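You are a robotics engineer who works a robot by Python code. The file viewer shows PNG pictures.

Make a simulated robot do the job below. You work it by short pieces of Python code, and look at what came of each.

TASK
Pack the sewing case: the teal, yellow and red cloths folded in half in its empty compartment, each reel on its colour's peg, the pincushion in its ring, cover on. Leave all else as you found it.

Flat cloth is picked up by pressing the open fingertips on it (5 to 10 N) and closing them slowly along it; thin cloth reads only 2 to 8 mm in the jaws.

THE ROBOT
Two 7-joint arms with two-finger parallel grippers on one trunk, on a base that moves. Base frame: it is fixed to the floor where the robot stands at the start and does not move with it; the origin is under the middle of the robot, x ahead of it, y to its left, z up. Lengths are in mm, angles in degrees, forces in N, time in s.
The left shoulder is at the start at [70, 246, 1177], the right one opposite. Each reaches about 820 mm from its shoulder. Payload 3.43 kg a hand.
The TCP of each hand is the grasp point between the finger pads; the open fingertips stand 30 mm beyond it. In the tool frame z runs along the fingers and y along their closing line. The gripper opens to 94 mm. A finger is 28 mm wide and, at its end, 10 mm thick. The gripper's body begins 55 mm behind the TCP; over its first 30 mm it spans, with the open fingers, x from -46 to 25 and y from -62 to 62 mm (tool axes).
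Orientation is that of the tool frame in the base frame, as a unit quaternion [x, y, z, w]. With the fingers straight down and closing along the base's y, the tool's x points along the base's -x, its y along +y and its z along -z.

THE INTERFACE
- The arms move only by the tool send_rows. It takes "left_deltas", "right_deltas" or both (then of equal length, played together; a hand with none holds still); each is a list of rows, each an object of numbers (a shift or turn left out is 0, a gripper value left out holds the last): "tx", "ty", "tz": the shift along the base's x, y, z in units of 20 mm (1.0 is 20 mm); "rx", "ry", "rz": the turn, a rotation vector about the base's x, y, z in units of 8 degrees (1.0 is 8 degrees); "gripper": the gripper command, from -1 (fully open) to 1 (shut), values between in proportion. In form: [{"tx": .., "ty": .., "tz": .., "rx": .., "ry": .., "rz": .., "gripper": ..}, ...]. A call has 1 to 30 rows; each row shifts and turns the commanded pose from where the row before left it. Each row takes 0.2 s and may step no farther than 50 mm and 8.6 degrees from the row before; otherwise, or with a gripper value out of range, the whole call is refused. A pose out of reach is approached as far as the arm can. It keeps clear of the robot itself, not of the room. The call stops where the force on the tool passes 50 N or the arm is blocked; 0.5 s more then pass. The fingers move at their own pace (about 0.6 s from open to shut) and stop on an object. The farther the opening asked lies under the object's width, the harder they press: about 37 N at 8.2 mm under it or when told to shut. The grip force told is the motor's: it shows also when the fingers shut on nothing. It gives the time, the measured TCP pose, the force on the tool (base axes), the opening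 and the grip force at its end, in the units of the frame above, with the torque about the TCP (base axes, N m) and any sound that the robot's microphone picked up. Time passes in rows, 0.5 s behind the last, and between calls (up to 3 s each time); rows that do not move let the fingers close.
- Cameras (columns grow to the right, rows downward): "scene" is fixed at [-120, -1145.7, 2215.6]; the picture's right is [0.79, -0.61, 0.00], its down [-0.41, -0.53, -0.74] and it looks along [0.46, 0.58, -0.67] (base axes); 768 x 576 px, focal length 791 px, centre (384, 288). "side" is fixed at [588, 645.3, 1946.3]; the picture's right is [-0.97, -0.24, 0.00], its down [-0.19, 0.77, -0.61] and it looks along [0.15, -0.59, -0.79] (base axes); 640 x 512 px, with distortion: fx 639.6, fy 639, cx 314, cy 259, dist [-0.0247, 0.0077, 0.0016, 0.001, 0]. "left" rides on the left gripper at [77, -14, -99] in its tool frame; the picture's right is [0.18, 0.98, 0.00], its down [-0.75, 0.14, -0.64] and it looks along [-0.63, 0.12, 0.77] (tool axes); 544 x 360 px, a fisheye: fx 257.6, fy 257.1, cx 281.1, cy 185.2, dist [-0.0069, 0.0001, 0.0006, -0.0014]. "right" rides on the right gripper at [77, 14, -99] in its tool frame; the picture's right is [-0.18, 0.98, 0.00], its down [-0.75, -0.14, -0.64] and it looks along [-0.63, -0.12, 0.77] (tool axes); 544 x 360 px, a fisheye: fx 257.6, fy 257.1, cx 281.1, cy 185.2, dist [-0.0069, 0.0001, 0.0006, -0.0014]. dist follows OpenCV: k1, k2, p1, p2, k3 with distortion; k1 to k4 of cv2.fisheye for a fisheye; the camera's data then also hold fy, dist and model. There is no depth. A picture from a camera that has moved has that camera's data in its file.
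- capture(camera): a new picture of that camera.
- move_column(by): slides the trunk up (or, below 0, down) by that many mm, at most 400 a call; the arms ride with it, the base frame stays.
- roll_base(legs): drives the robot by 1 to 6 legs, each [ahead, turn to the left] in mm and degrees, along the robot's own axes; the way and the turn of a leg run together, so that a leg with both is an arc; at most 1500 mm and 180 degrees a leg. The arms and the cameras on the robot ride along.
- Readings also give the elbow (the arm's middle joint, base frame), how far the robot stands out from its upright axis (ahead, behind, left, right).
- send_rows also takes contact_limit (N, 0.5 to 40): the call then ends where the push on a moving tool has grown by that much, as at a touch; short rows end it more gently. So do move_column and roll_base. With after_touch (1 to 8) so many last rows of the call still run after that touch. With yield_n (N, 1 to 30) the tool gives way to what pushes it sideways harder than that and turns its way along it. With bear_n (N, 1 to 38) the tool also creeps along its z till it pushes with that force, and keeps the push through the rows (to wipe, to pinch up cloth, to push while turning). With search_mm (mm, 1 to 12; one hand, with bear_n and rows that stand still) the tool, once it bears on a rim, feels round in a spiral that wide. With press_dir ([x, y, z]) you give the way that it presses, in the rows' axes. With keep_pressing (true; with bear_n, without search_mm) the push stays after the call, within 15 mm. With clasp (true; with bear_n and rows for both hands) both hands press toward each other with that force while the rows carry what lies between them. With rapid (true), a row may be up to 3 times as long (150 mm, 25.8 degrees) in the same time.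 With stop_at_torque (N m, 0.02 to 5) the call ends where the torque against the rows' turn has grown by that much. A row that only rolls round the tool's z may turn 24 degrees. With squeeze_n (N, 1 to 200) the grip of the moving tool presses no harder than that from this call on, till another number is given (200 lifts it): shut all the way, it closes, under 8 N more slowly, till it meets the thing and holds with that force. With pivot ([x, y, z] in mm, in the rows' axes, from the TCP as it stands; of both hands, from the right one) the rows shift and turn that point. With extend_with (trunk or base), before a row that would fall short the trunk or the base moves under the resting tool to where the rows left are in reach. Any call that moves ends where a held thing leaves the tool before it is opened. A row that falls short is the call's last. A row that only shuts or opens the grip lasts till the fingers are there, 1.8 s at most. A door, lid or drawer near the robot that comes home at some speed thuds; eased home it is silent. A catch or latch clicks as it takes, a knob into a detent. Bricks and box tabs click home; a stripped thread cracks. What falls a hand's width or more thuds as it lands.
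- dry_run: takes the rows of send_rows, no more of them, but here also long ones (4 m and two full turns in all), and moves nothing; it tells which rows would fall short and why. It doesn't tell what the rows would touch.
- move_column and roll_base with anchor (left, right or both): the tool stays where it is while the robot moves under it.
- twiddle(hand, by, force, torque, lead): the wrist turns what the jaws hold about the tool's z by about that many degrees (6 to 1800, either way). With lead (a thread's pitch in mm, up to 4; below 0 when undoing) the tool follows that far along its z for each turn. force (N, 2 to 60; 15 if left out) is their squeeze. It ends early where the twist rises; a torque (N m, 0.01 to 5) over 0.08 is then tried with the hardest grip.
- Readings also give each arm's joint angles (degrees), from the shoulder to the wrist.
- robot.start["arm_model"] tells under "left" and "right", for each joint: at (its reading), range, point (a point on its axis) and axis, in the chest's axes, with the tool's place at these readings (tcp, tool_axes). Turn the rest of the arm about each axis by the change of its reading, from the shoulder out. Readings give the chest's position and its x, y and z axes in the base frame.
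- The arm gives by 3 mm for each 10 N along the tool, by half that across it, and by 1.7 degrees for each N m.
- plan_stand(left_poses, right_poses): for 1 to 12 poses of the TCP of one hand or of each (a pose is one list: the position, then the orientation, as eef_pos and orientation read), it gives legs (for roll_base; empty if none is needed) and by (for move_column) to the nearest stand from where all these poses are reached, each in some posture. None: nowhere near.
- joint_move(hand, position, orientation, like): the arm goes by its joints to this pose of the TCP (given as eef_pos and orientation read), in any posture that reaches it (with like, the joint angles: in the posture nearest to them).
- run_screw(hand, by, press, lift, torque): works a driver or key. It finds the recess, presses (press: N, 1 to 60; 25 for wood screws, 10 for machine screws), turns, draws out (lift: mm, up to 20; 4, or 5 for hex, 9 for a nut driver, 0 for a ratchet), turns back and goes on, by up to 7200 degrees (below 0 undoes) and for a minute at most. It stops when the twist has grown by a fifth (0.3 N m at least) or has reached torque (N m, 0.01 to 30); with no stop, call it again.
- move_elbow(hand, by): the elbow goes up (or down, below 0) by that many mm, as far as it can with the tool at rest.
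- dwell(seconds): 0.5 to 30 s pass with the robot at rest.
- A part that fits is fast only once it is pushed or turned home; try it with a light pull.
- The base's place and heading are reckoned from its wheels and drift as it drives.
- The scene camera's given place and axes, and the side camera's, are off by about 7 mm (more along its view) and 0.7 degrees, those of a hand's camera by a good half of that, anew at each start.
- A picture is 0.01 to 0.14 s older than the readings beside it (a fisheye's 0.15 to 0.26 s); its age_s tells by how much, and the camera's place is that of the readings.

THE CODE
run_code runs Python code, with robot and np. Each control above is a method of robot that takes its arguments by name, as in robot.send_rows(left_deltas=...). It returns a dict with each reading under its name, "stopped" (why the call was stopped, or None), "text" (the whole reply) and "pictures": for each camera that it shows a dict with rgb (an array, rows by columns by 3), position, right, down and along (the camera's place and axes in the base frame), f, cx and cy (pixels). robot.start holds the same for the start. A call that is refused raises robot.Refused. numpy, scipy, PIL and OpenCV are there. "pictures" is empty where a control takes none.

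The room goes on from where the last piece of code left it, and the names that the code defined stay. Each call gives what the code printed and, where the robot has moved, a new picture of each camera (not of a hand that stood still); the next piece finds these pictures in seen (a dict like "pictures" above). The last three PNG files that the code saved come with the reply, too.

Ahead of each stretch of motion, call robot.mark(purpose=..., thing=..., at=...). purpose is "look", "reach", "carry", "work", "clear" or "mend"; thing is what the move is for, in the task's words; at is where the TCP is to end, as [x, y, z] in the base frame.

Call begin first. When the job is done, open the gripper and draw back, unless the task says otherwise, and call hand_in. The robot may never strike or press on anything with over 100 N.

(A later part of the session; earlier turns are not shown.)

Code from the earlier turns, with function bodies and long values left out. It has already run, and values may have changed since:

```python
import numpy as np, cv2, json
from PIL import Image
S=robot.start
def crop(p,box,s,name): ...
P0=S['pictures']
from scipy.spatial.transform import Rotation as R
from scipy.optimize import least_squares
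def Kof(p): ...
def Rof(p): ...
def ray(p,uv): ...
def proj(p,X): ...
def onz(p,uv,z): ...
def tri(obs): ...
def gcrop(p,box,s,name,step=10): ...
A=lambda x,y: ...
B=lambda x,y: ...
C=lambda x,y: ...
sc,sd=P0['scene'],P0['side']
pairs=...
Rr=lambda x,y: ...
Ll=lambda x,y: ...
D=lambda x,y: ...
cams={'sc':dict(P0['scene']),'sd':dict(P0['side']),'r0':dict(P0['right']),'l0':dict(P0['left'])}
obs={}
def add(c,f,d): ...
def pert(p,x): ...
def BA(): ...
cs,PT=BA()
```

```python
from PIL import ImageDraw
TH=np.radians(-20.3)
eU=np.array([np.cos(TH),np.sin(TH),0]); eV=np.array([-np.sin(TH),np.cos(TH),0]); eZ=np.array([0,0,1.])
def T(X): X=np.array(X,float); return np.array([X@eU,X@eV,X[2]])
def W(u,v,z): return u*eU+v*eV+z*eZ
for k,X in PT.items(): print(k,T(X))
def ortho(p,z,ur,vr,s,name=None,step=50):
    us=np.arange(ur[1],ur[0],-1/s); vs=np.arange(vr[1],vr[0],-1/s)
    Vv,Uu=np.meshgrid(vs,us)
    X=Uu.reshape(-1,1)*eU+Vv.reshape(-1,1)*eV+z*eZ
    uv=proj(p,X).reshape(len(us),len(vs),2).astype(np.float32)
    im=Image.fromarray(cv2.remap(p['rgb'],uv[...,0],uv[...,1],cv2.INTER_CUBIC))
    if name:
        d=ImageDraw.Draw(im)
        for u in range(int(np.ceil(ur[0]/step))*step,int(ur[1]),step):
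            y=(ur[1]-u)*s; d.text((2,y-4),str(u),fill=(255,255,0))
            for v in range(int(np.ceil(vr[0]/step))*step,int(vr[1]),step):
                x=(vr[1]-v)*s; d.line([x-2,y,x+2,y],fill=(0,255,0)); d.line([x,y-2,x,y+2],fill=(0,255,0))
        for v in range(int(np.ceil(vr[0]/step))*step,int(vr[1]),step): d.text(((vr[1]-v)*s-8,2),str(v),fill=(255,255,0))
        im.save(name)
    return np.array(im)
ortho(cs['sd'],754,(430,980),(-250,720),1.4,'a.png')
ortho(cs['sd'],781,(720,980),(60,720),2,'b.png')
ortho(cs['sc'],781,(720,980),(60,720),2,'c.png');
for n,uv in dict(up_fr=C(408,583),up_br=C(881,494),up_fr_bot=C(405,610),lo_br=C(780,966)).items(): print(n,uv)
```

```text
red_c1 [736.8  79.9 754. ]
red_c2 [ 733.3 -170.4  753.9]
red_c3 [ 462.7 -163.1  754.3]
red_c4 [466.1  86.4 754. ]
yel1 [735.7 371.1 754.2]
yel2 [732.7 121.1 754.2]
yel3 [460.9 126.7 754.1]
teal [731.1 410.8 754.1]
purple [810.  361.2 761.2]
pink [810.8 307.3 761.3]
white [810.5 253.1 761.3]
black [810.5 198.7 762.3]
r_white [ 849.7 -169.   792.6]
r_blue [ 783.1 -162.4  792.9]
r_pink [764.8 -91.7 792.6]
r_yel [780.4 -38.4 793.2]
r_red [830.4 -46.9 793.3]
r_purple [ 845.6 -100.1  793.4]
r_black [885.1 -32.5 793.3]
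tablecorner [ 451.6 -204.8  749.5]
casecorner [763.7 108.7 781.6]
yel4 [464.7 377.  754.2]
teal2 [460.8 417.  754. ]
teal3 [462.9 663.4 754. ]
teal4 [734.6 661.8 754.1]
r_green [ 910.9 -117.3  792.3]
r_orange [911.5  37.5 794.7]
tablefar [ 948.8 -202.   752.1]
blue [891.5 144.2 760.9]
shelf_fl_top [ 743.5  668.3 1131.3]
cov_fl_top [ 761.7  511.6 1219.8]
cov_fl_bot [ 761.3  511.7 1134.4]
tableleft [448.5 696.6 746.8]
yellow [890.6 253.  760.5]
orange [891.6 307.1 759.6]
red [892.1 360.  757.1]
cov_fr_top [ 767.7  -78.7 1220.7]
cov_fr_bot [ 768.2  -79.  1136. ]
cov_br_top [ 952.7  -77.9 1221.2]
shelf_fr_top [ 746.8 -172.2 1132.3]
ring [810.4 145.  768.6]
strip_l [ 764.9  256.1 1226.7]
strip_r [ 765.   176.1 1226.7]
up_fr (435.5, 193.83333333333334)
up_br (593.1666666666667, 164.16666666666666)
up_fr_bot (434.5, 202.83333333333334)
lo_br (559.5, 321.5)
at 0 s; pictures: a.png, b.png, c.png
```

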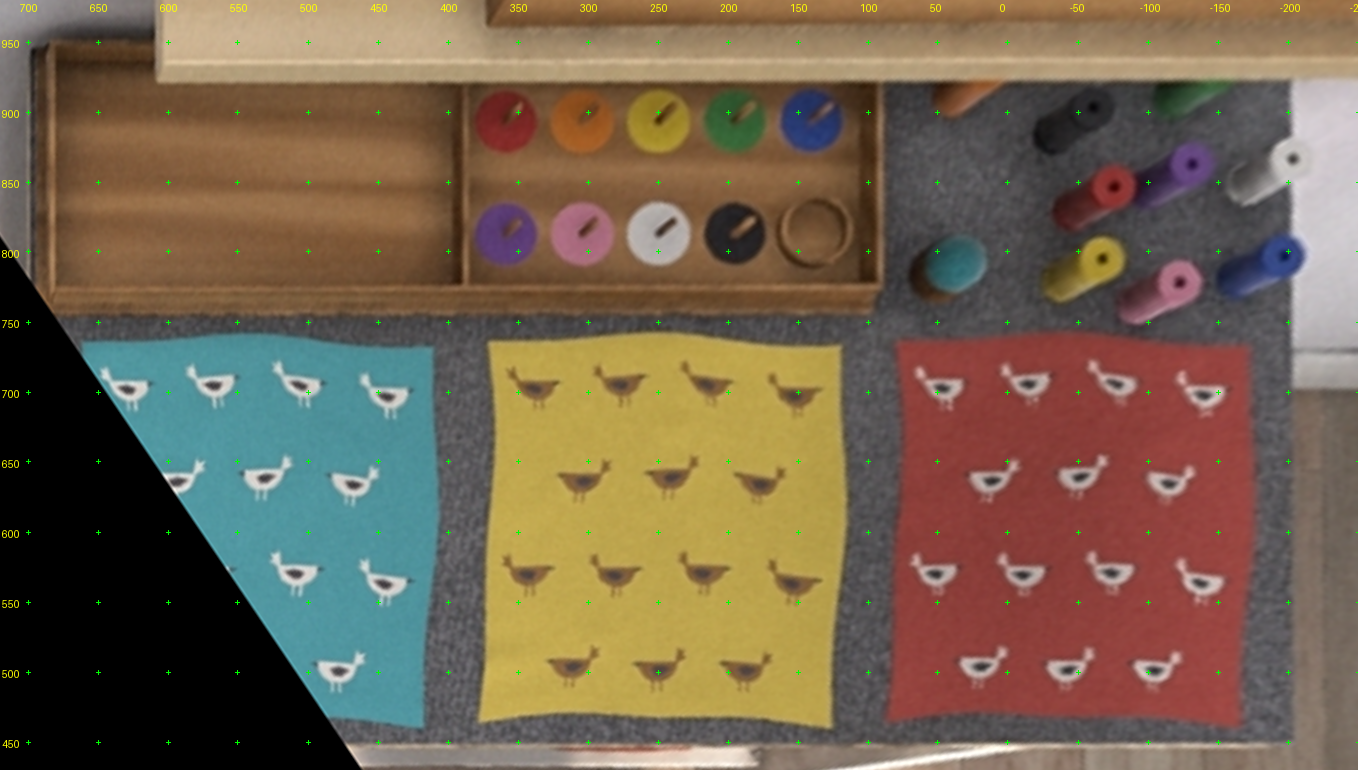

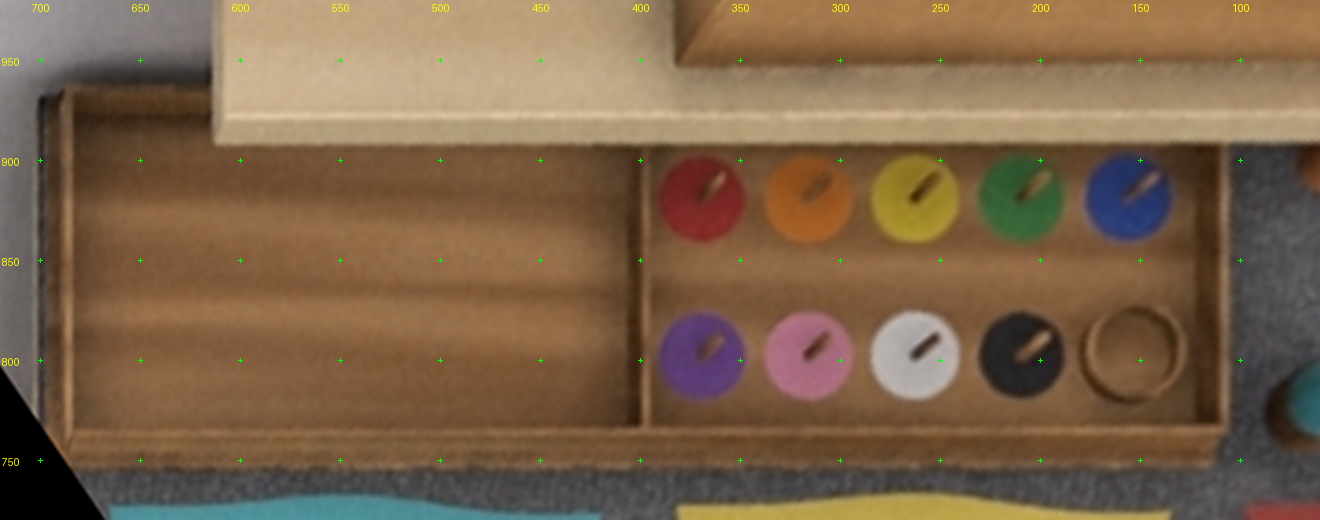

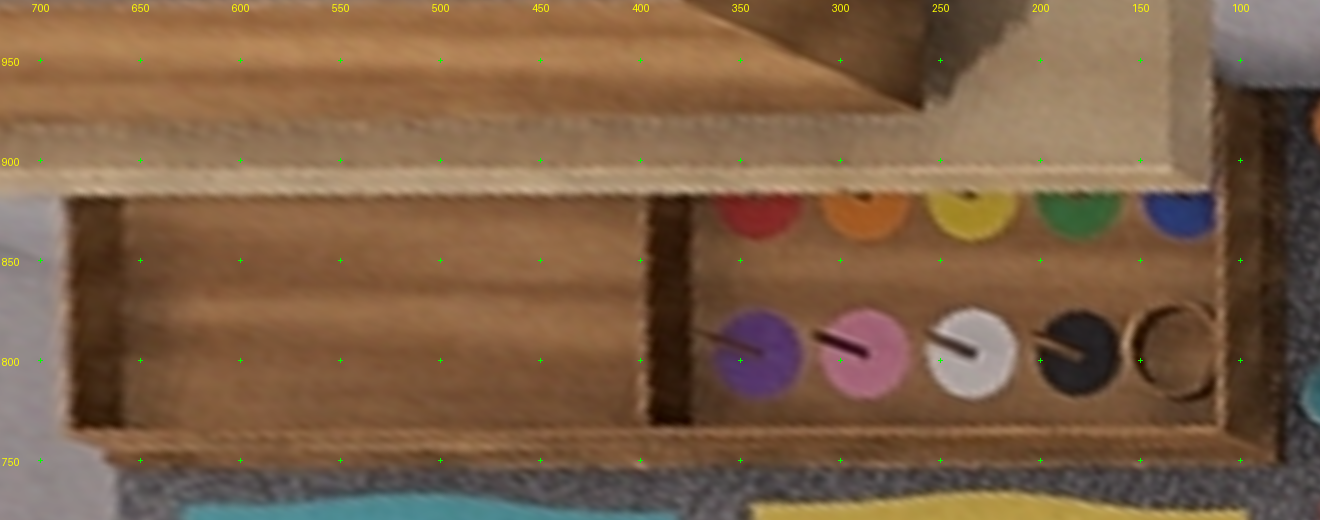

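```python
def onU(p,uv,U):
    o,d=ray(p,uv); return o+d*(U-o@eU)/(d@eU)
def onV(p,uv,V):
    o,d=ray(p,uv); return o+d*(V-o@eV)/(d@eV)
for Uw in (950,955,960): print('up_br',T(onU(cs['sc'],C(881,494),Uw)),'lo_br',T(onU(cs['sc'],C(780,966),Uw)))
for z in (1380,1400,1420,1440,1460): print(z,'up_fr',T(onz(cs['sc'],C(408,583),z)),'up_fl',T(onz(cs['sd'],D(185,775),z)),T(onz(cs['sd'],D(1015,0),z)))
print('lower shelf underside',T(onU(cs['sc'],C(485,1056),746)),T(onU(cs['sd'],D(301,1117),744)))
print('bracket',T(onU(cs['sc'],C(745,1100),950)))
for uv in [(505,110),(525,128),(543,145)]: print('left wall',T(onz(cs['r0'],uv,0)))
for uv in [(395,110),(420,150),(455,195)]: print('left wall',T(onz(cs['l0'],uv,0)))
print('door handle',*tri([(cs['sc'],(208,124)),(cs['l0'],(478,200))]),T(tri([(cs['sc'],(208,124)),(cs['l0'],(478,200))])[0]))
for z in (150,200,250,300,350):
    print(z,'base',[onz(cs['sd'],uv,z).round() for uv in [(545,427),(488,463),(640,449)]],[onz(cs['sc'],uv,z).round() for uv in [(143,531),(214,538),(243,575)]])
def over(p,pts,box,s,name,lines=()):
    im=Image.fromarray(p['rgb']).crop(box); im=im.resize((int(im.width*s),int(im.height*s)),Image.BICUBIC); d=ImageDraw.Draw(im)
    f=lambda X:tuple((proj(p,X)-box[:2]+.5)*s)
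    for X in pts:
        x,y=f(X); d.line([x-5,y,x+5,y],fill=(0,255,0)); d.line([x,y-5,x,y+5],fill=(0,255,0))
    for L in lines:
        for a,b in zip(L[:-1],L[1:]):
            d.line([f(np.array(a)*(1-t)+np.array(b)*t) for t in np.linspace(0,1,12)],fill=(0,255,255))
    im.save(name)
tr=np.array(S['right_eef_pos']); tl=np.array(S['left_eef_pos'])
over(cs['sc'],[t+[0,0,h] for t in (tr,tl) for h in (-30,0,55,135,190,240)]+[S['right_elbow'],S['left_elbow']],(60,0,400,470),2.6,'a.png')
over(cs['sd'],[t+[0,0,h] for t in (tr,tl) for h in (-30,0,55,135,190,240)],(440,0,640,260),4.5,'b.png')
print(robot.dry_run(right_deltas=[{'tx':2,'tz':-5}])['text'])
```

```text
up_br [ 950.  -178.1 1499.6] lo_br [ 950.  -176.2 1138.4]
up_br [ 955.  -171.  1494.2] lo_br [ 955.  -169.1 1130.3]
up_br [ 960.  -163.9 1488.9] lo_br [ 960.  -162.  1122.1]
1380 up_fr [ 740.   -20.4 1380. ] up_fl [ 756.1  635.9 1380. ] [ 769.1  -69.7 1380. ]
1400 up_fr [ 729.2  -46.8 1400. ] up_fl [ 741.1  642.2 1400. ] [ 753.6  -38.3 1400. ]
1420 up_fr [ 718.3  -73.1 1420. ] up_fl [ 726.1  648.5 1420. ] [ 738.1   -6.9 1420. ]
1440 up_fr [ 707.4  -99.4 1440. ] up_fl [ 711.1  654.7 1440. ] [ 722.6   24.5 1440. ]
1460 up_fr [ 696.5 -125.7 1460. ] up_fl [ 696.  661. 1460.] [ 707.2   55.9 1460. ]
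lower shelf underside [ 746.  -176.  1119.5] [ 744.   669.4 1114.4]
bracket [ 950.  -168.3 1002.2]
left wall [ 532.3 1601.2    0. ]
left wall [ 579.6 1992.2    0. ]
left wall [ 629.4 2469.5    0. ]
left wall [ 496.4 1153.6   -0. ]
left wall [ 605.6 1563.8   -0. ]
left wall [ 703.2 2313.5    0. ]
door handle [ 738.8  768.2 1027. ] [array([ 0.5, -0.4]), array([ 0.2, -0.6])] [ 426.4  976.8 1027. ]
150 base [array([  90., -262.,  150.]), array([ 247., -112.,  150.]), array([-182., -258.,  150.])] [array([ 99., 257., 150.]), array([250., 109., 150.]), array([257., -41., 150.])]
200 base [array([ 104., -236.,  200.]), array([257., -91., 200.]), array([-161., -233.,  200.])] [array([ 93., 223., 200.]), array([241.,  79., 200.]), array([248., -68., 200.])]
250 base [array([ 118., -211.,  250.]), array([267., -70., 250.]), array([-139., -208.,  250.])] [array([ 88., 189., 250.]), array([232.,  49., 250.]), array([239., -95., 250.])]
300 base [array([ 132., -186.,  300.]), array([276., -48., 300.]), array([-117., -183.,  300.])] [array([ 83., 155., 300.]), array([223.,  18., 300.]), array([ 230., -121.,  300.])]
350 base [array([ 146., -160.,  350.]), array([286., -27., 350.]), array([ -96., -157.,  350.])] [array([ 78., 121., 350.]), array([214., -12., 350.]), array([ 221., -148.,  350.])]
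every row is in reach
at 0 s; pictures: scene, side, a.png, b.png
```

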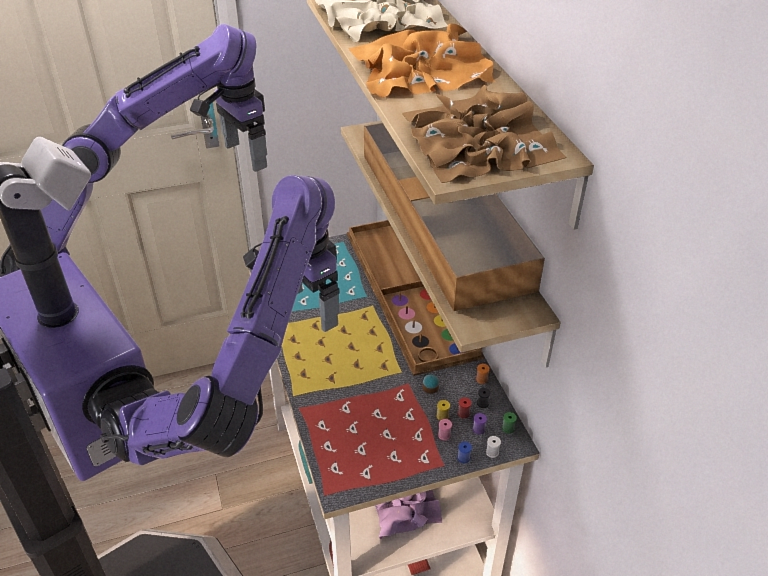

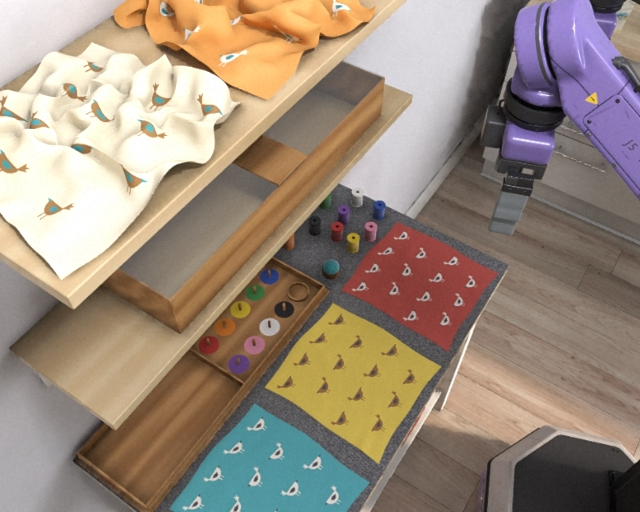

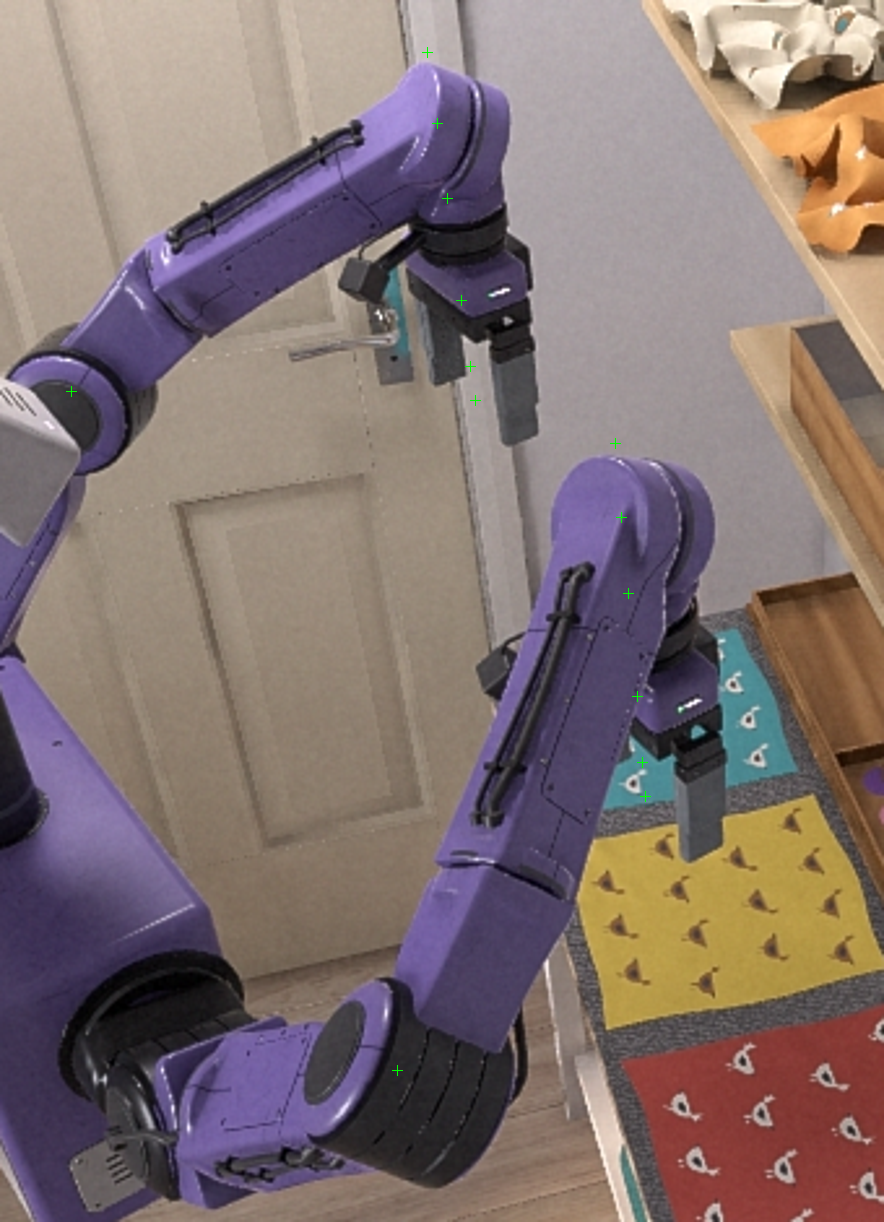

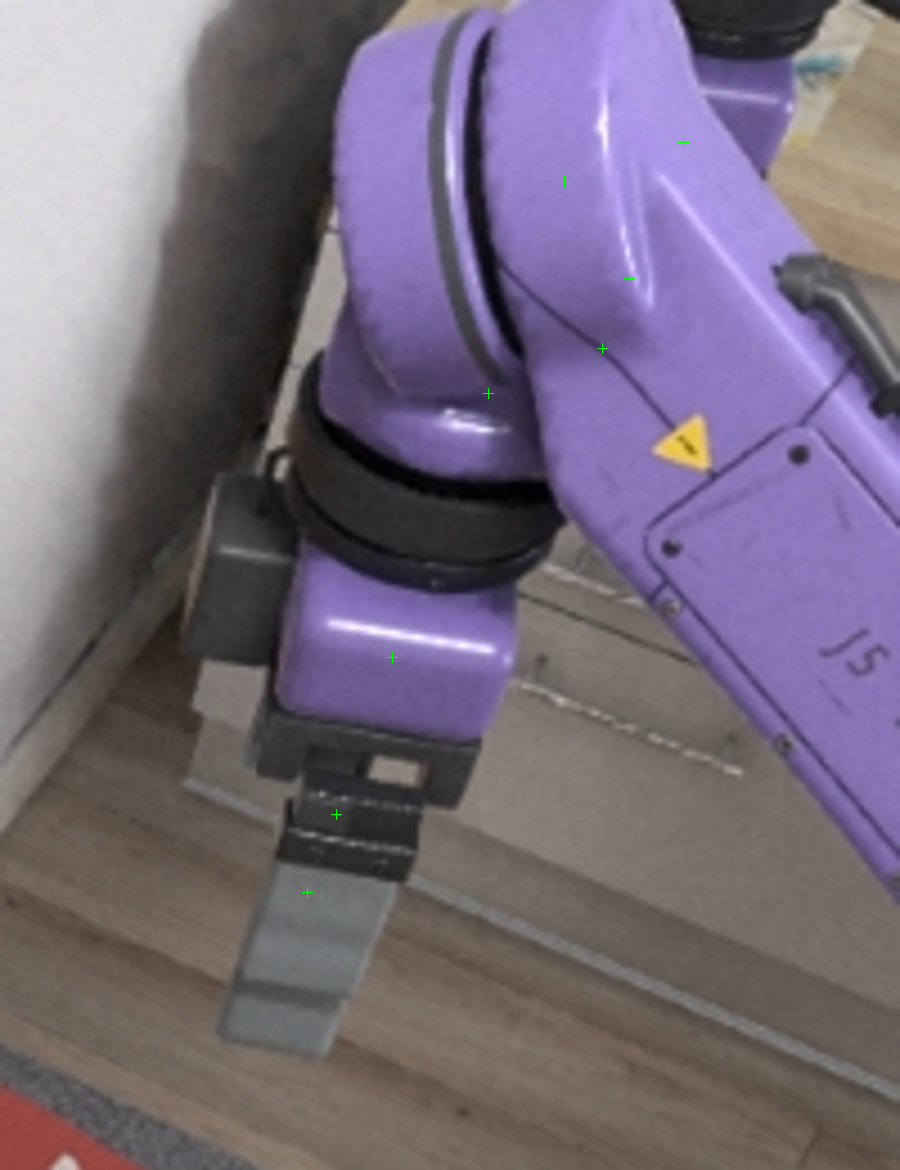

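```python
AM=S['arm_model']
def fk(h,q):
    m=AM[h]; Rm=np.eye(3); t=np.zeros(3); pts=[]; axs=[]
    for i in range(7):
        a=np.array(m['axis'][i]); a=a/np.linalg.norm(a); p=np.array(m['point'][i])
        pts.append(Rm@p+t); axs.append(Rm@a)
        Ri=R.from_rotvec(a*np.radians(q[i]-m['at'][i])).as_matrix()
        t=t+Rm@(p-Ri@p); Rm=Rm@Ri
    return Rm@np.array(m['tcp'])+t, Rm@np.array(m['tool_axes']).T, np.array(pts), np.array(axs)
for h in('left','right'):
    for q in ([0,0,0,2,0,0,0],[0,0,0,30,0,0,0],[0,0,0,90,0,0,0]):
        p,Rm,pts,ax=fk(h,q); print(h,q,p,np.round(Rm,2).tolist(),'el',pts[3],'wr',pts[5],np.linalg.norm(pts[5]-pts[1]))
def ori(z,x):
    z=np.array(z,float);z/=np.linalg.norm(z);x=np.array(x,float);x=x-z*(x@z);x/=np.linalg.norm(x);return np.c_[x,np.cross(z,x),z]
def chestT(U0,V0,hd,zc):
    return W(U0,V0,zc),R.from_euler('z',TH+np.radians(hd)).as_matrix()
def ik(h,p,Rm,ch,q0,w=0.02,elbow=None):
    pc=ch[1].T@(p-ch[0]); Rc=ch[1].T@Rm; lo,hi=np.array(AM[h]['range']).T
    def f(q):
        a,b,pts,_=fk(h,q)
        r=np.r_[a-pc,200*R.from_matrix(b@Rc.T).as_rotvec(),w*(q-q0)]
        if elbow is not None: r=np.r_[r,0.02*(pts[3][2]+ch[0][2]-elbow)]
        return r
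    s=least_squares(f,np.clip(q0,lo+1,hi-1),bounds=(lo,hi),max_nfev=60)
    pts=fk(h,s.x)[2]@ch[1].T+ch[0]
    return s.x,np.linalg.norm(f(s.x)[:6]),pts
def cloth_ori(h,tilt):
    z=eU*np.sin(np.radians(tilt))-eZ*np.cos(np.radians(tilt))
    return ori(z,eV if h=='left' else -eV)
def tip2tcp(tip,Rm): return tip-30*Rm[:,2]
for stand in [(150,300,0,1050),(150,300,8,1050),(150,400,0,1050)]:
  ch=chestT(*stand); print(stand)
  for h,sg in(('left',1),('right',-1)):
    q=np.array(AM[h]['at'])
    for nm,(u,v,z,t) in dict(above=(600,538,900,0),teal=(600,538,754,0),lay0=(905,542,890,50),lay1=(808,542,775,35),yel=(600,248,754,0),red=(600,-43,754,0)).items():
        Rm=cloth_ori(h,t); q,e,pts=ik(h,tip2tcp(W(u,v+sg*100,z),Rm),Rm,ch,q)
        print(h,nm,q.round(),round(e,1),'el',T(pts[3]).round(),'wr',T(pts[5]).round())
```

```text
left [0, 0, 0, 2, 0, 0, 0] [  51.8  246.4 -814.6] [[-1.0, 0.0, -0.03], [0.0, 1.0, -0.0], [0.03, -0.0, -1.0]] el [  40.3  246.4 -289.4] wr [  58.3  246.4 -624.7] 624.977406269969
left [0, 0, 0, 30, 0, 0, 0] [-196.2  246.4 -758.5] [[-0.87, 0.0, -0.5], [0.0, 1.0, -0.0], [0.5, -0.0, -0.87]] el [  40.3  246.4 -289.4] wr [-101.3  246.3 -593.9] 618.2153458699739
left [0, 0, 0, 90, 0, 0, 0] [-484.2  246.4 -319.2] [[-0.0, 0.0, -1.0], [0.0, 1.0, 0.0], [1.0, -0.0, -0.0]] el [  40.3  246.4 -289.4] wr [-294.2  246.4 -319. ] 484.1926069727757
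right [0, 0, 0, 2, 0, 0, 0] [  51.8 -246.2 -814.6] [[-1.0, 0.0, -0.03], [0.0, 1.0, -0.0], [0.03, -0.0, -1.0]] el [  40.3 -246.1 -289.4] wr [  58.4 -246.1 -624.7] 624.932842165395
right [0, 0, 0, 30, 0, 0, 0] [-196.1 -246.2 -758.5] [[-0.87, 0.0, -0.5], [0.0, 1.0, -0.0], [0.5, -0.0, -0.87]] el [  40.3 -246.1 -289.4] wr [-101.2 -246.1 -593.9] 618.2016553489875
right [0, 0, 0, 90, 0, 0, 0] [-484.2 -246.2 -319.2] [[-0.0, -0.0, -1.0], [0.0, 1.0, -0.0], [1.0, -0.0, -0.0]] el [  40.3 -246.1 -289.4] wr [-294.2 -246.1 -319.2] 484.2439657267757
(150, 300, 0, 1050)
left above [ 131.   72.   56.  113.  -42. -110.  -18.] 0.0 el [ 315.  815. 1111.] wr [ 600.  638. 1120.]
left teal [114.  71.  50. 112. -65. -85. -27.] 0.0 el [ 333.  813. 1080.] wr [600. 638. 974.]
left lay0 [107.  49.  62.  77. -98. -40. -36.] 0.0 el [ 425.  748. 1097.] wr [ 736.  642. 1031.]
left lay1 [104.  56.  56.  91. -97. -46. -31.] 0.0 el [ 399.  774. 1078.] wr [682. 642. 955.]
left yel [110.  20.  57. 103. -56. -72.   4.] 0.0 el [ 489.  625. 1129.] wr [600. 348. 974.]
left red [ 78. -23.  90.  51. -72. -98.  14.] 27.3 el [470. 406. 999.] wr [587.  92. 975.]
right above [ 111.   -8.   77.   70.  -34. -100.   15.] 0.0 el [ 485.  124. 1147.] wr [ 600.  438. 1120.]
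right teal [ 97. -11.  68.  70. -50. -84.  11.] 0.0 el [ 499.  134. 1075.] wr [600. 438. 974.]
right lay0 [  87.  -23.   90.   25. -117.  -64.  -11.] 19.7 el [ 475.  194. 1039.] wr [ 721.  422. 1027.]
right lay1 [  79.  -20.   90.   37. -109.  -78.   -2.] 0.0 el [477. 179. 998.] wr [682. 442. 955.]
right yel [ 87.  47.  81. 112. -67. -96.   5.] 0.0 el [ 437. -139. 1033.] wr [600. 148. 974.]
right red [ 86.  83.  82. 103. -65. -94. -41.] 0.0 el [ 283. -230. 1042.] wr [ 600. -143.  974.]
(150, 300, 8, 1050)
left above [ 119.   58.   66.  105.  -41. -106.  -21.] 0.0 el [ 309.  806. 1125.] wr [ 600.  638. 1120.]
left teal [103.  57.  62. 104. -63. -85. -28.] 0.0 el [ 328.  806. 1076.] wr [600. 638. 974.]
left lay0 [ 99.  34.  70.  65. -93. -41. -44.] 0.0 el [ 416.  728. 1081.] wr [ 736.  642. 1031.]
left lay1 [ 97.  43.  64.  81. -93. -47. -36.] 0.0 el [ 388.  762. 1065.] wr [682. 642. 955.]
left yel [105.  11.  62.  94. -54. -76.  -0.] 0.0 el [ 461.  621. 1113.] wr [600. 348. 974.]
left red [ 76. -23.  90.  59. -78. -91.  11.] 61.6 el [450. 449. 990.] wr [570. 136. 972.]
right above [ 111.    4.   78.   81.  -37. -100.   23.] 0.0 el [ 524.  112. 1147.] wr [ 600.  438. 1120.]
right teal [ 96.   2.  70.  81. -55. -85.  19.] 0.0 el [ 538.  123. 1073.] wr [600. 438. 974.]
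right lay0 [100. -14.  56.  36. -86. -62.  -1.] 0.0 el [ 511.  199. 1082.] wr [ 736.  442. 1031.]
right lay1 [ 99.  -9.  55.  57. -81. -65.  11.] 0.0 el [ 523.  173. 1078.] wr [682. 442. 955.]
right yel [121.  50.  42. 120. -64. -71.  -2.] 0.0 el [ 466. -114. 1135.] wr [600. 148. 974.]
right red [119. 100.  52. 109. -67. -99. -41.] 0.0 el [ 277. -223. 1020.] wr [ 600. -143.  974.]
(150, 400, 0, 1050)
left above [ 121.   60.   66.  115.  -41. -106.   -5.] 0.0 el [ 370.  883. 1128.] wr [ 600.  638. 1120.]
left teal [104.  59.  61. 115. -66. -85. -11.] 0.0 el [ 391.  880. 1078.] wr [600. 638. 974.]
left lay0 [ 102.   41.   69.   80. -107.  -50.  -19.] 0.0 el [ 454.  814. 1090.] wr [ 736.  642. 1031.]
left lay1 [  99.   47.   63.   94. -103.  -56.  -13.] 0.0 el [ 436.  840. 1070.] wr [682. 642. 955.]
left yel [ 99.   6.  68.  89. -56. -82.  12.] 0.0 el [ 509.  651. 1086.] wr [600. 348. 974.]
left red [ 77. -23.  90.  55. -81. -82.  12.] 97.3 el [468. 506. 991.] wr [563. 185. 969.]
right above [ 108.   13.   82.   91.  -40. -103.   19.] 0.0 el [ 495.  119. 1137.] wr [ 600.  438. 1120.]
right teal [ 94.  11.  74.  91. -60. -89.  15.] 0.0 el [ 509.  126. 1060.] wr [600. 438. 974.]
right lay0 [100.  -5.  65.  50. -97. -61.  -2.] 0.0 el [ 503.  207. 1089.] wr [ 736.  442. 1031.]
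right lay1 [ 97.   0.  62.  67. -91. -66.   8.] 0.0 el [ 509.  179. 1073.] wr [682. 442. 955.]
right yel [110.  59.  54. 115. -65. -82. -14.] 0.0 el [ 385.  -82. 1092.] wr [600. 148. 974.]
right red [111.  85.  55.  89. -61. -91. -60.] 0.0 el [ 274. -132. 1053.] wr [ 600. -143.  974.]
at 0 s; pictures: none, as the robot has not moved
```

```python
from scipy.spatial.transform import Slerp
from scipy.ndimage import gaussian_filter1d
last=dict(S)
def upd(r):
    global last
    for k,v in r.items():
        if k!='pictures': last[k]=v
    return r
def pose(h): return np.array(last[h+'_eef_pos'],float),R.from_quat(last[h+'_orientation']).as_matrix()
def gcmd(gap): return float(np.clip(1-2*gap/94.,-1,1))
GR={'left':-1.,'right':-1.}
def mkrows(paths,v=40,a=7,ease=True,blend=25,nmin=2,start=None):
    """paths: hand -> list of (pos,Rm or None,gap or None); same count per hand"""
    K={}
    for h,w in paths.items():
        p,Rm=(start or {}).get(h,None) or pose(h); g=GR[h]; L=[(p,Rm,g)]
        for x in w:
            x=list(x)+[None]*(3-len(x))
            L.append((np.array(x[0],float),L[-1][1] if x[1] is None else x[1],L[-1][2] if x[2] is None else gcmd(x[2])))
        K[h]=L
    m=len(next(iter(K.values())))
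    cost=[max(1e-3,max(max(np.linalg.norm(L[i+1][0]-L[i][0])/v,np.degrees(R.from_matrix(L[i+1][1]@L[i][1].T).magnitude())/a) for L in K.values())) for i in range(m-1)]
    s=np.r_[0,np.cumsum(cost)]; tot=s[-1]
    if ease:
        n=max(nmin,int(np.ceil(tot+1.4))); w=np.ones(n)
        if n>=4: w[0]=.5;w[-1]=.3;w[-2]=.7
        elif n>=2: w[-1]=.5
    else: n=max(nmin,int(np.ceil(tot-1e-6))); w=np.ones(n)
    ss=np.r_[0,np.cumsum(w)]/w.sum()*tot; ss[-1]=tot; out={}; tr={}
    for h,L in K.items():
        d=np.linspace(0,tot,400); P=np.array([np.interp(d,s,[l[0][j] for l in L]) for j in range(3)]).T
        if blend and m>2:
            sg=blend/2/v/(tot/399); pad=399
            Pp=np.r_[2*P[0]-P[pad:0:-1],P,2*P[-1]-P[-2:-pad-2:-1]]
            P=gaussian_filter1d(Pp,min(sg,90),axis=0)[pad:pad+400]
        Pp=np.array([np.interp(ss,d,P[:,j]) for j in range(3)]).T
        Rs=Slerp(s,R.from_matrix([l[1] for l in L]))(ss); G=np.interp(ss,s,[l[2] for l in L]); rows=[]
        gprev=L[0][2]
        for i in range(n):
            t=(Pp[i+1]-Pp[i])/20; r=np.degrees((Rs[i+1]*Rs[i].inv()).as_rotvec())/8
            row=dict(tx=t[0],ty=t[1],tz=t[2],rx=r[0],ry=r[1],rz=r[2]); row={k:float(x) for k,x in row.items()}
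            rem=abs(G[-1]-G[i+1])
            if abs(G[i+1]-gprev)>1e-6 and (rem<1e-6 or (abs(G[i+1]-gprev)>.09 and rem>.09)): row['gripper']=float(G[i+1]); gprev=G[i+1]
            rows.append(row)
        out[h+'_deltas']=rows
    return out
def brief(r):
    print('t',r.get('time_s'),'stopped:',r.get('stopped'))
    for h in('left','right'):
        if h+'_eef_pos' in r:
            p,Rm=pose(h); print(' ',h,'tcp',T(p),'tip',T(p+30*Rm[:,2]),'F',T(r[h+'_contact_force']),'M',np.round(T(r[h+'_torque']),2).tolist(),'gap',r[h+'_finger_gap'],r[h+'_finger_force'],'q',np.round(r[h+'_joint angles']).astype(int).tolist(),'el',T(r[h+'_elbow']).round())
    print('  base',r.get('robot x, y, heading'),'chest z',r['chest position'][2], [l for l in r['text'].split('\n') if not l.startswith(('left_','right_','time_s','trunk tr','robot x','stands','chest'))])
def send(rows,**kw):
    r=upd(robot.send_rows(**rows,**kw))
    for k,v in rows.items():
        for row in v:
            if 'gripper' in row: GR[k.split('_')[0]]=row['gripper']
    brief(r); return r
def go(paths,v=40,a=7,ease=True,blend=25,nmin=2,**kw): return send(mkrows(paths,v,a,ease,blend,nmin),**kw)
def dry(paths,**k):
    rows=mkrows(paths,**k); print(len(next(iter(rows.values()))),'rows:',robot.dry_run(**rows)['text'])
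ch=chestT(160,300,12,1177.3)
def body(p,Rm): return ch[1].T@(p-ch[0])+[0,0,1177.3],ch[1].T@Rm
rdy={h:[(*body(W(600,538+sg*100,1020),cloth_ori(h,0)),60)] for h,sg in(('left',1),('right',-1))}
print(rdy); dry(rdy)
for stand in [(160,300,12,1040)]:
  c2=chestT(*stand)
  for h,sg in(('left',1),('right',-1)):
    q=np.array(AM[h]['at'])
    for nm,(u,v,z,t) in dict(above=(600,538,850,0),teal=(600,538,754,0),up=(620,538,890,10),lay0=(905,542,890,50),lay1=(812,542,775,35),yel=(600,248,754,0)).items():
        Rm=cloth_ori(h,t); q,e,pts=ik(h,tip2tcp(W(u,v+sg*100,z),Rm),Rm,c2,q)
        print(h,nm,q.round(),round(e,1),'el',T(pts[3]).round(),'wr',T(pts[5]).round())
```

```text
{'left': [(array([ 500.7,  239.1, 1020. ]), array([[ 0.2,  1. ,  0. ],
       [ 1. , -0.2,  0. ],
       [ 0. ,  0. , -1. ]]), 60)], 'right': [(array([ 459.1,   43.5, 1020. ]), array([[-0.2, -1. ,  0. ],
       [-1. ,  0.2,  0. ],
       [ 0. ,  0. , -1. ]]), 60)]}
16 rows: every row is in reach
left above [115.  53.  65. 104. -47. -98. -25.] 0.0 el [ 311.  804. 1111.] wr [ 600.  638. 1070.]
left teal [104.  52.  62. 103. -60. -85. -29.] 0.0 el [ 326.  803. 1076.] wr [600. 638. 974.]
left up [118.  56.  68. 107. -53. -94. -25.] 0.0 el [ 294.  811. 1117.] wr [ 582.  638. 1107.]
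left lay0 [100.  28.  70.  62. -90. -41. -46.] 0.0 el [ 413.  721. 1077.] wr [ 736.  642. 1031.]
left lay1 [ 98.  36.  63.  78. -89. -47. -38.] 0.0 el [ 388.  755. 1063.] wr [686. 642. 955.]
left yel [107.   6.  62.  92. -51. -76.  -2.] 0.0 el [ 452.  617. 1112.] wr [600. 348. 974.]
right above [108.  10.  76.  89. -43. -95.  26.] 0.0 el [ 557.  109. 1121.] wr [ 600.  438. 1070.]
right teal [ 98.   9.  71.  88. -56. -86.  24.] 0.0 el [ 565.  118. 1071.] wr [600. 438. 974.]
right up [114.  10.  76.  92. -47. -96.  29.] 0.0 el [ 546.  107. 1152.] wr [ 582.  438. 1107.]
right lay0 [105.  -4.  58.  52. -90. -67.  10.] 0.0 el [ 546.  174. 1101.] wr [ 736.  442. 1031.]
right lay1 [102.  -1.  57.  67. -84. -69.  18.] 0.0 el [ 554.  160. 1082.] wr [686. 442. 955.]
right yel [120.  62.  45. 127. -66. -80.   4.] 0.0 el [ 472. -136. 1101.] wr [600. 148. 974.]
at 0 s; pictures: scene, side
```

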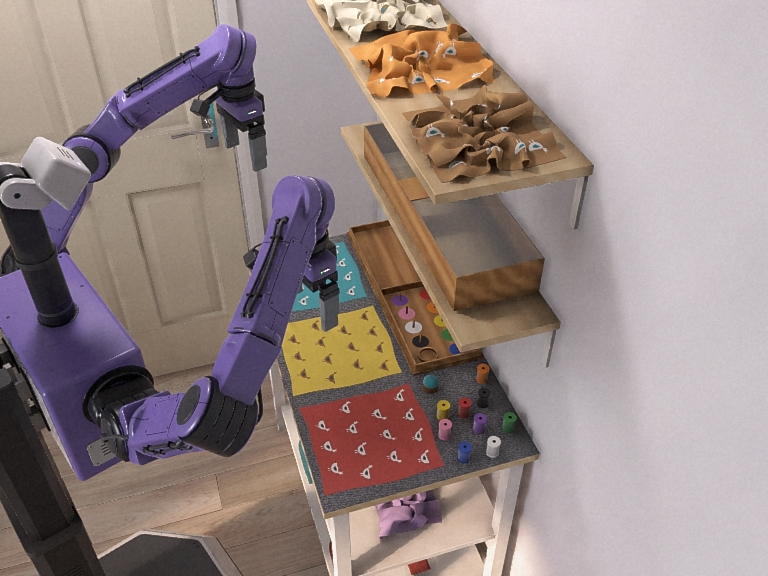

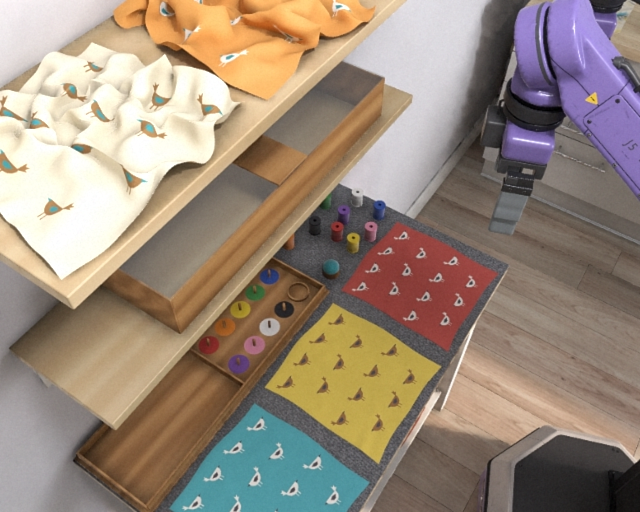

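```python
robot.mark(purpose='reach',thing='teal cloth',at=W(600,538,880).tolist())
r=go(rdy)
P1=r['pictures']; print(list(P1))
```

```text
t 3.8 stopped: None
  left tcp [ 386.2  398.4 1020.2] tip [385.9 398.4 990.2] F [0.1 0.  0.2] M [-0.0, 0.01, 0.02] gap 60.0 0.1 q [121, 51, 58, 104, -45, -95, -28] el [  77.  515. 1266.]
  right tcp [ 415.7  200.5 1020.1] tip [415.7 200.3 990.1] F [-0.1 -0.   0.4] M [0.0, -0.03, -0.01] gap 60.0 0.1 q [102, 11, 83, 89, -46, -103, 31] el [ 427. -134. 1232.]
  base [-1.6, -2.5, -0.1] chest z 1177.1 ["left joints allow a turn about the tool's z of: [160.0, -270.0]", "right joints allow a turn about the tool's z of: [180.0, -240.0]"]
[]
at 4 s; pictures: scene, right, left, side
```

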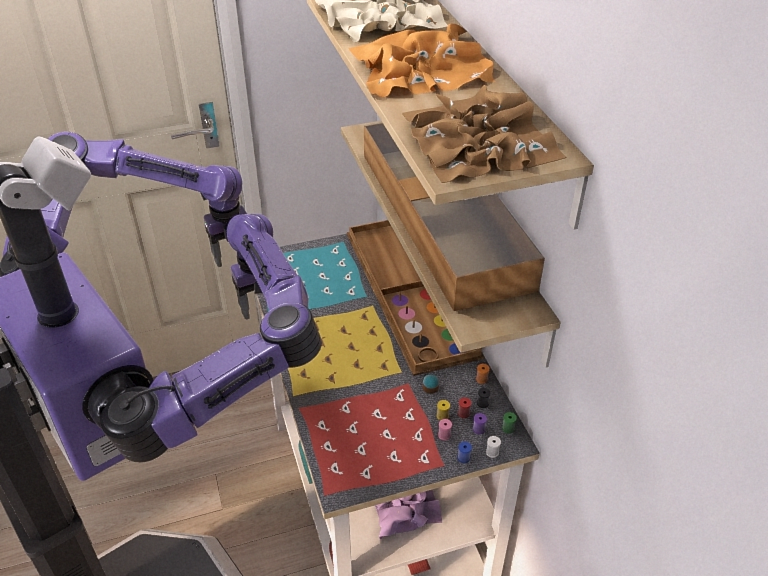

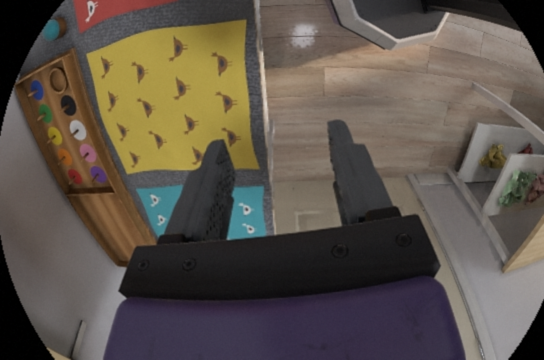

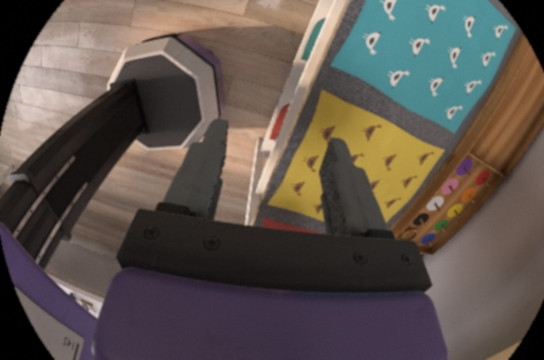

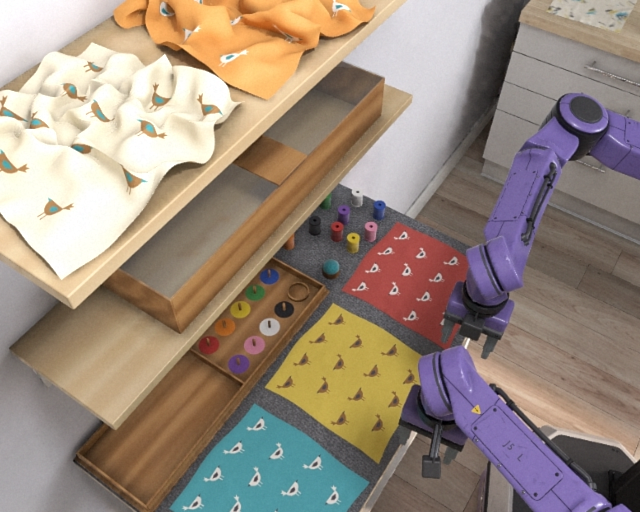

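```python
P1=dict(seen)
over(P1['right'],list(PT.values()),(0,0,300,300),4,'a.png')
over(P1['left'],list(PT.values()),(220,0,544,280),4,'b.png')
gcrop(P1['left'],(90,0,350,240),4,'c.png',20)
```

```text
at 4 s; pictures: a.png, b.png, c.png
```

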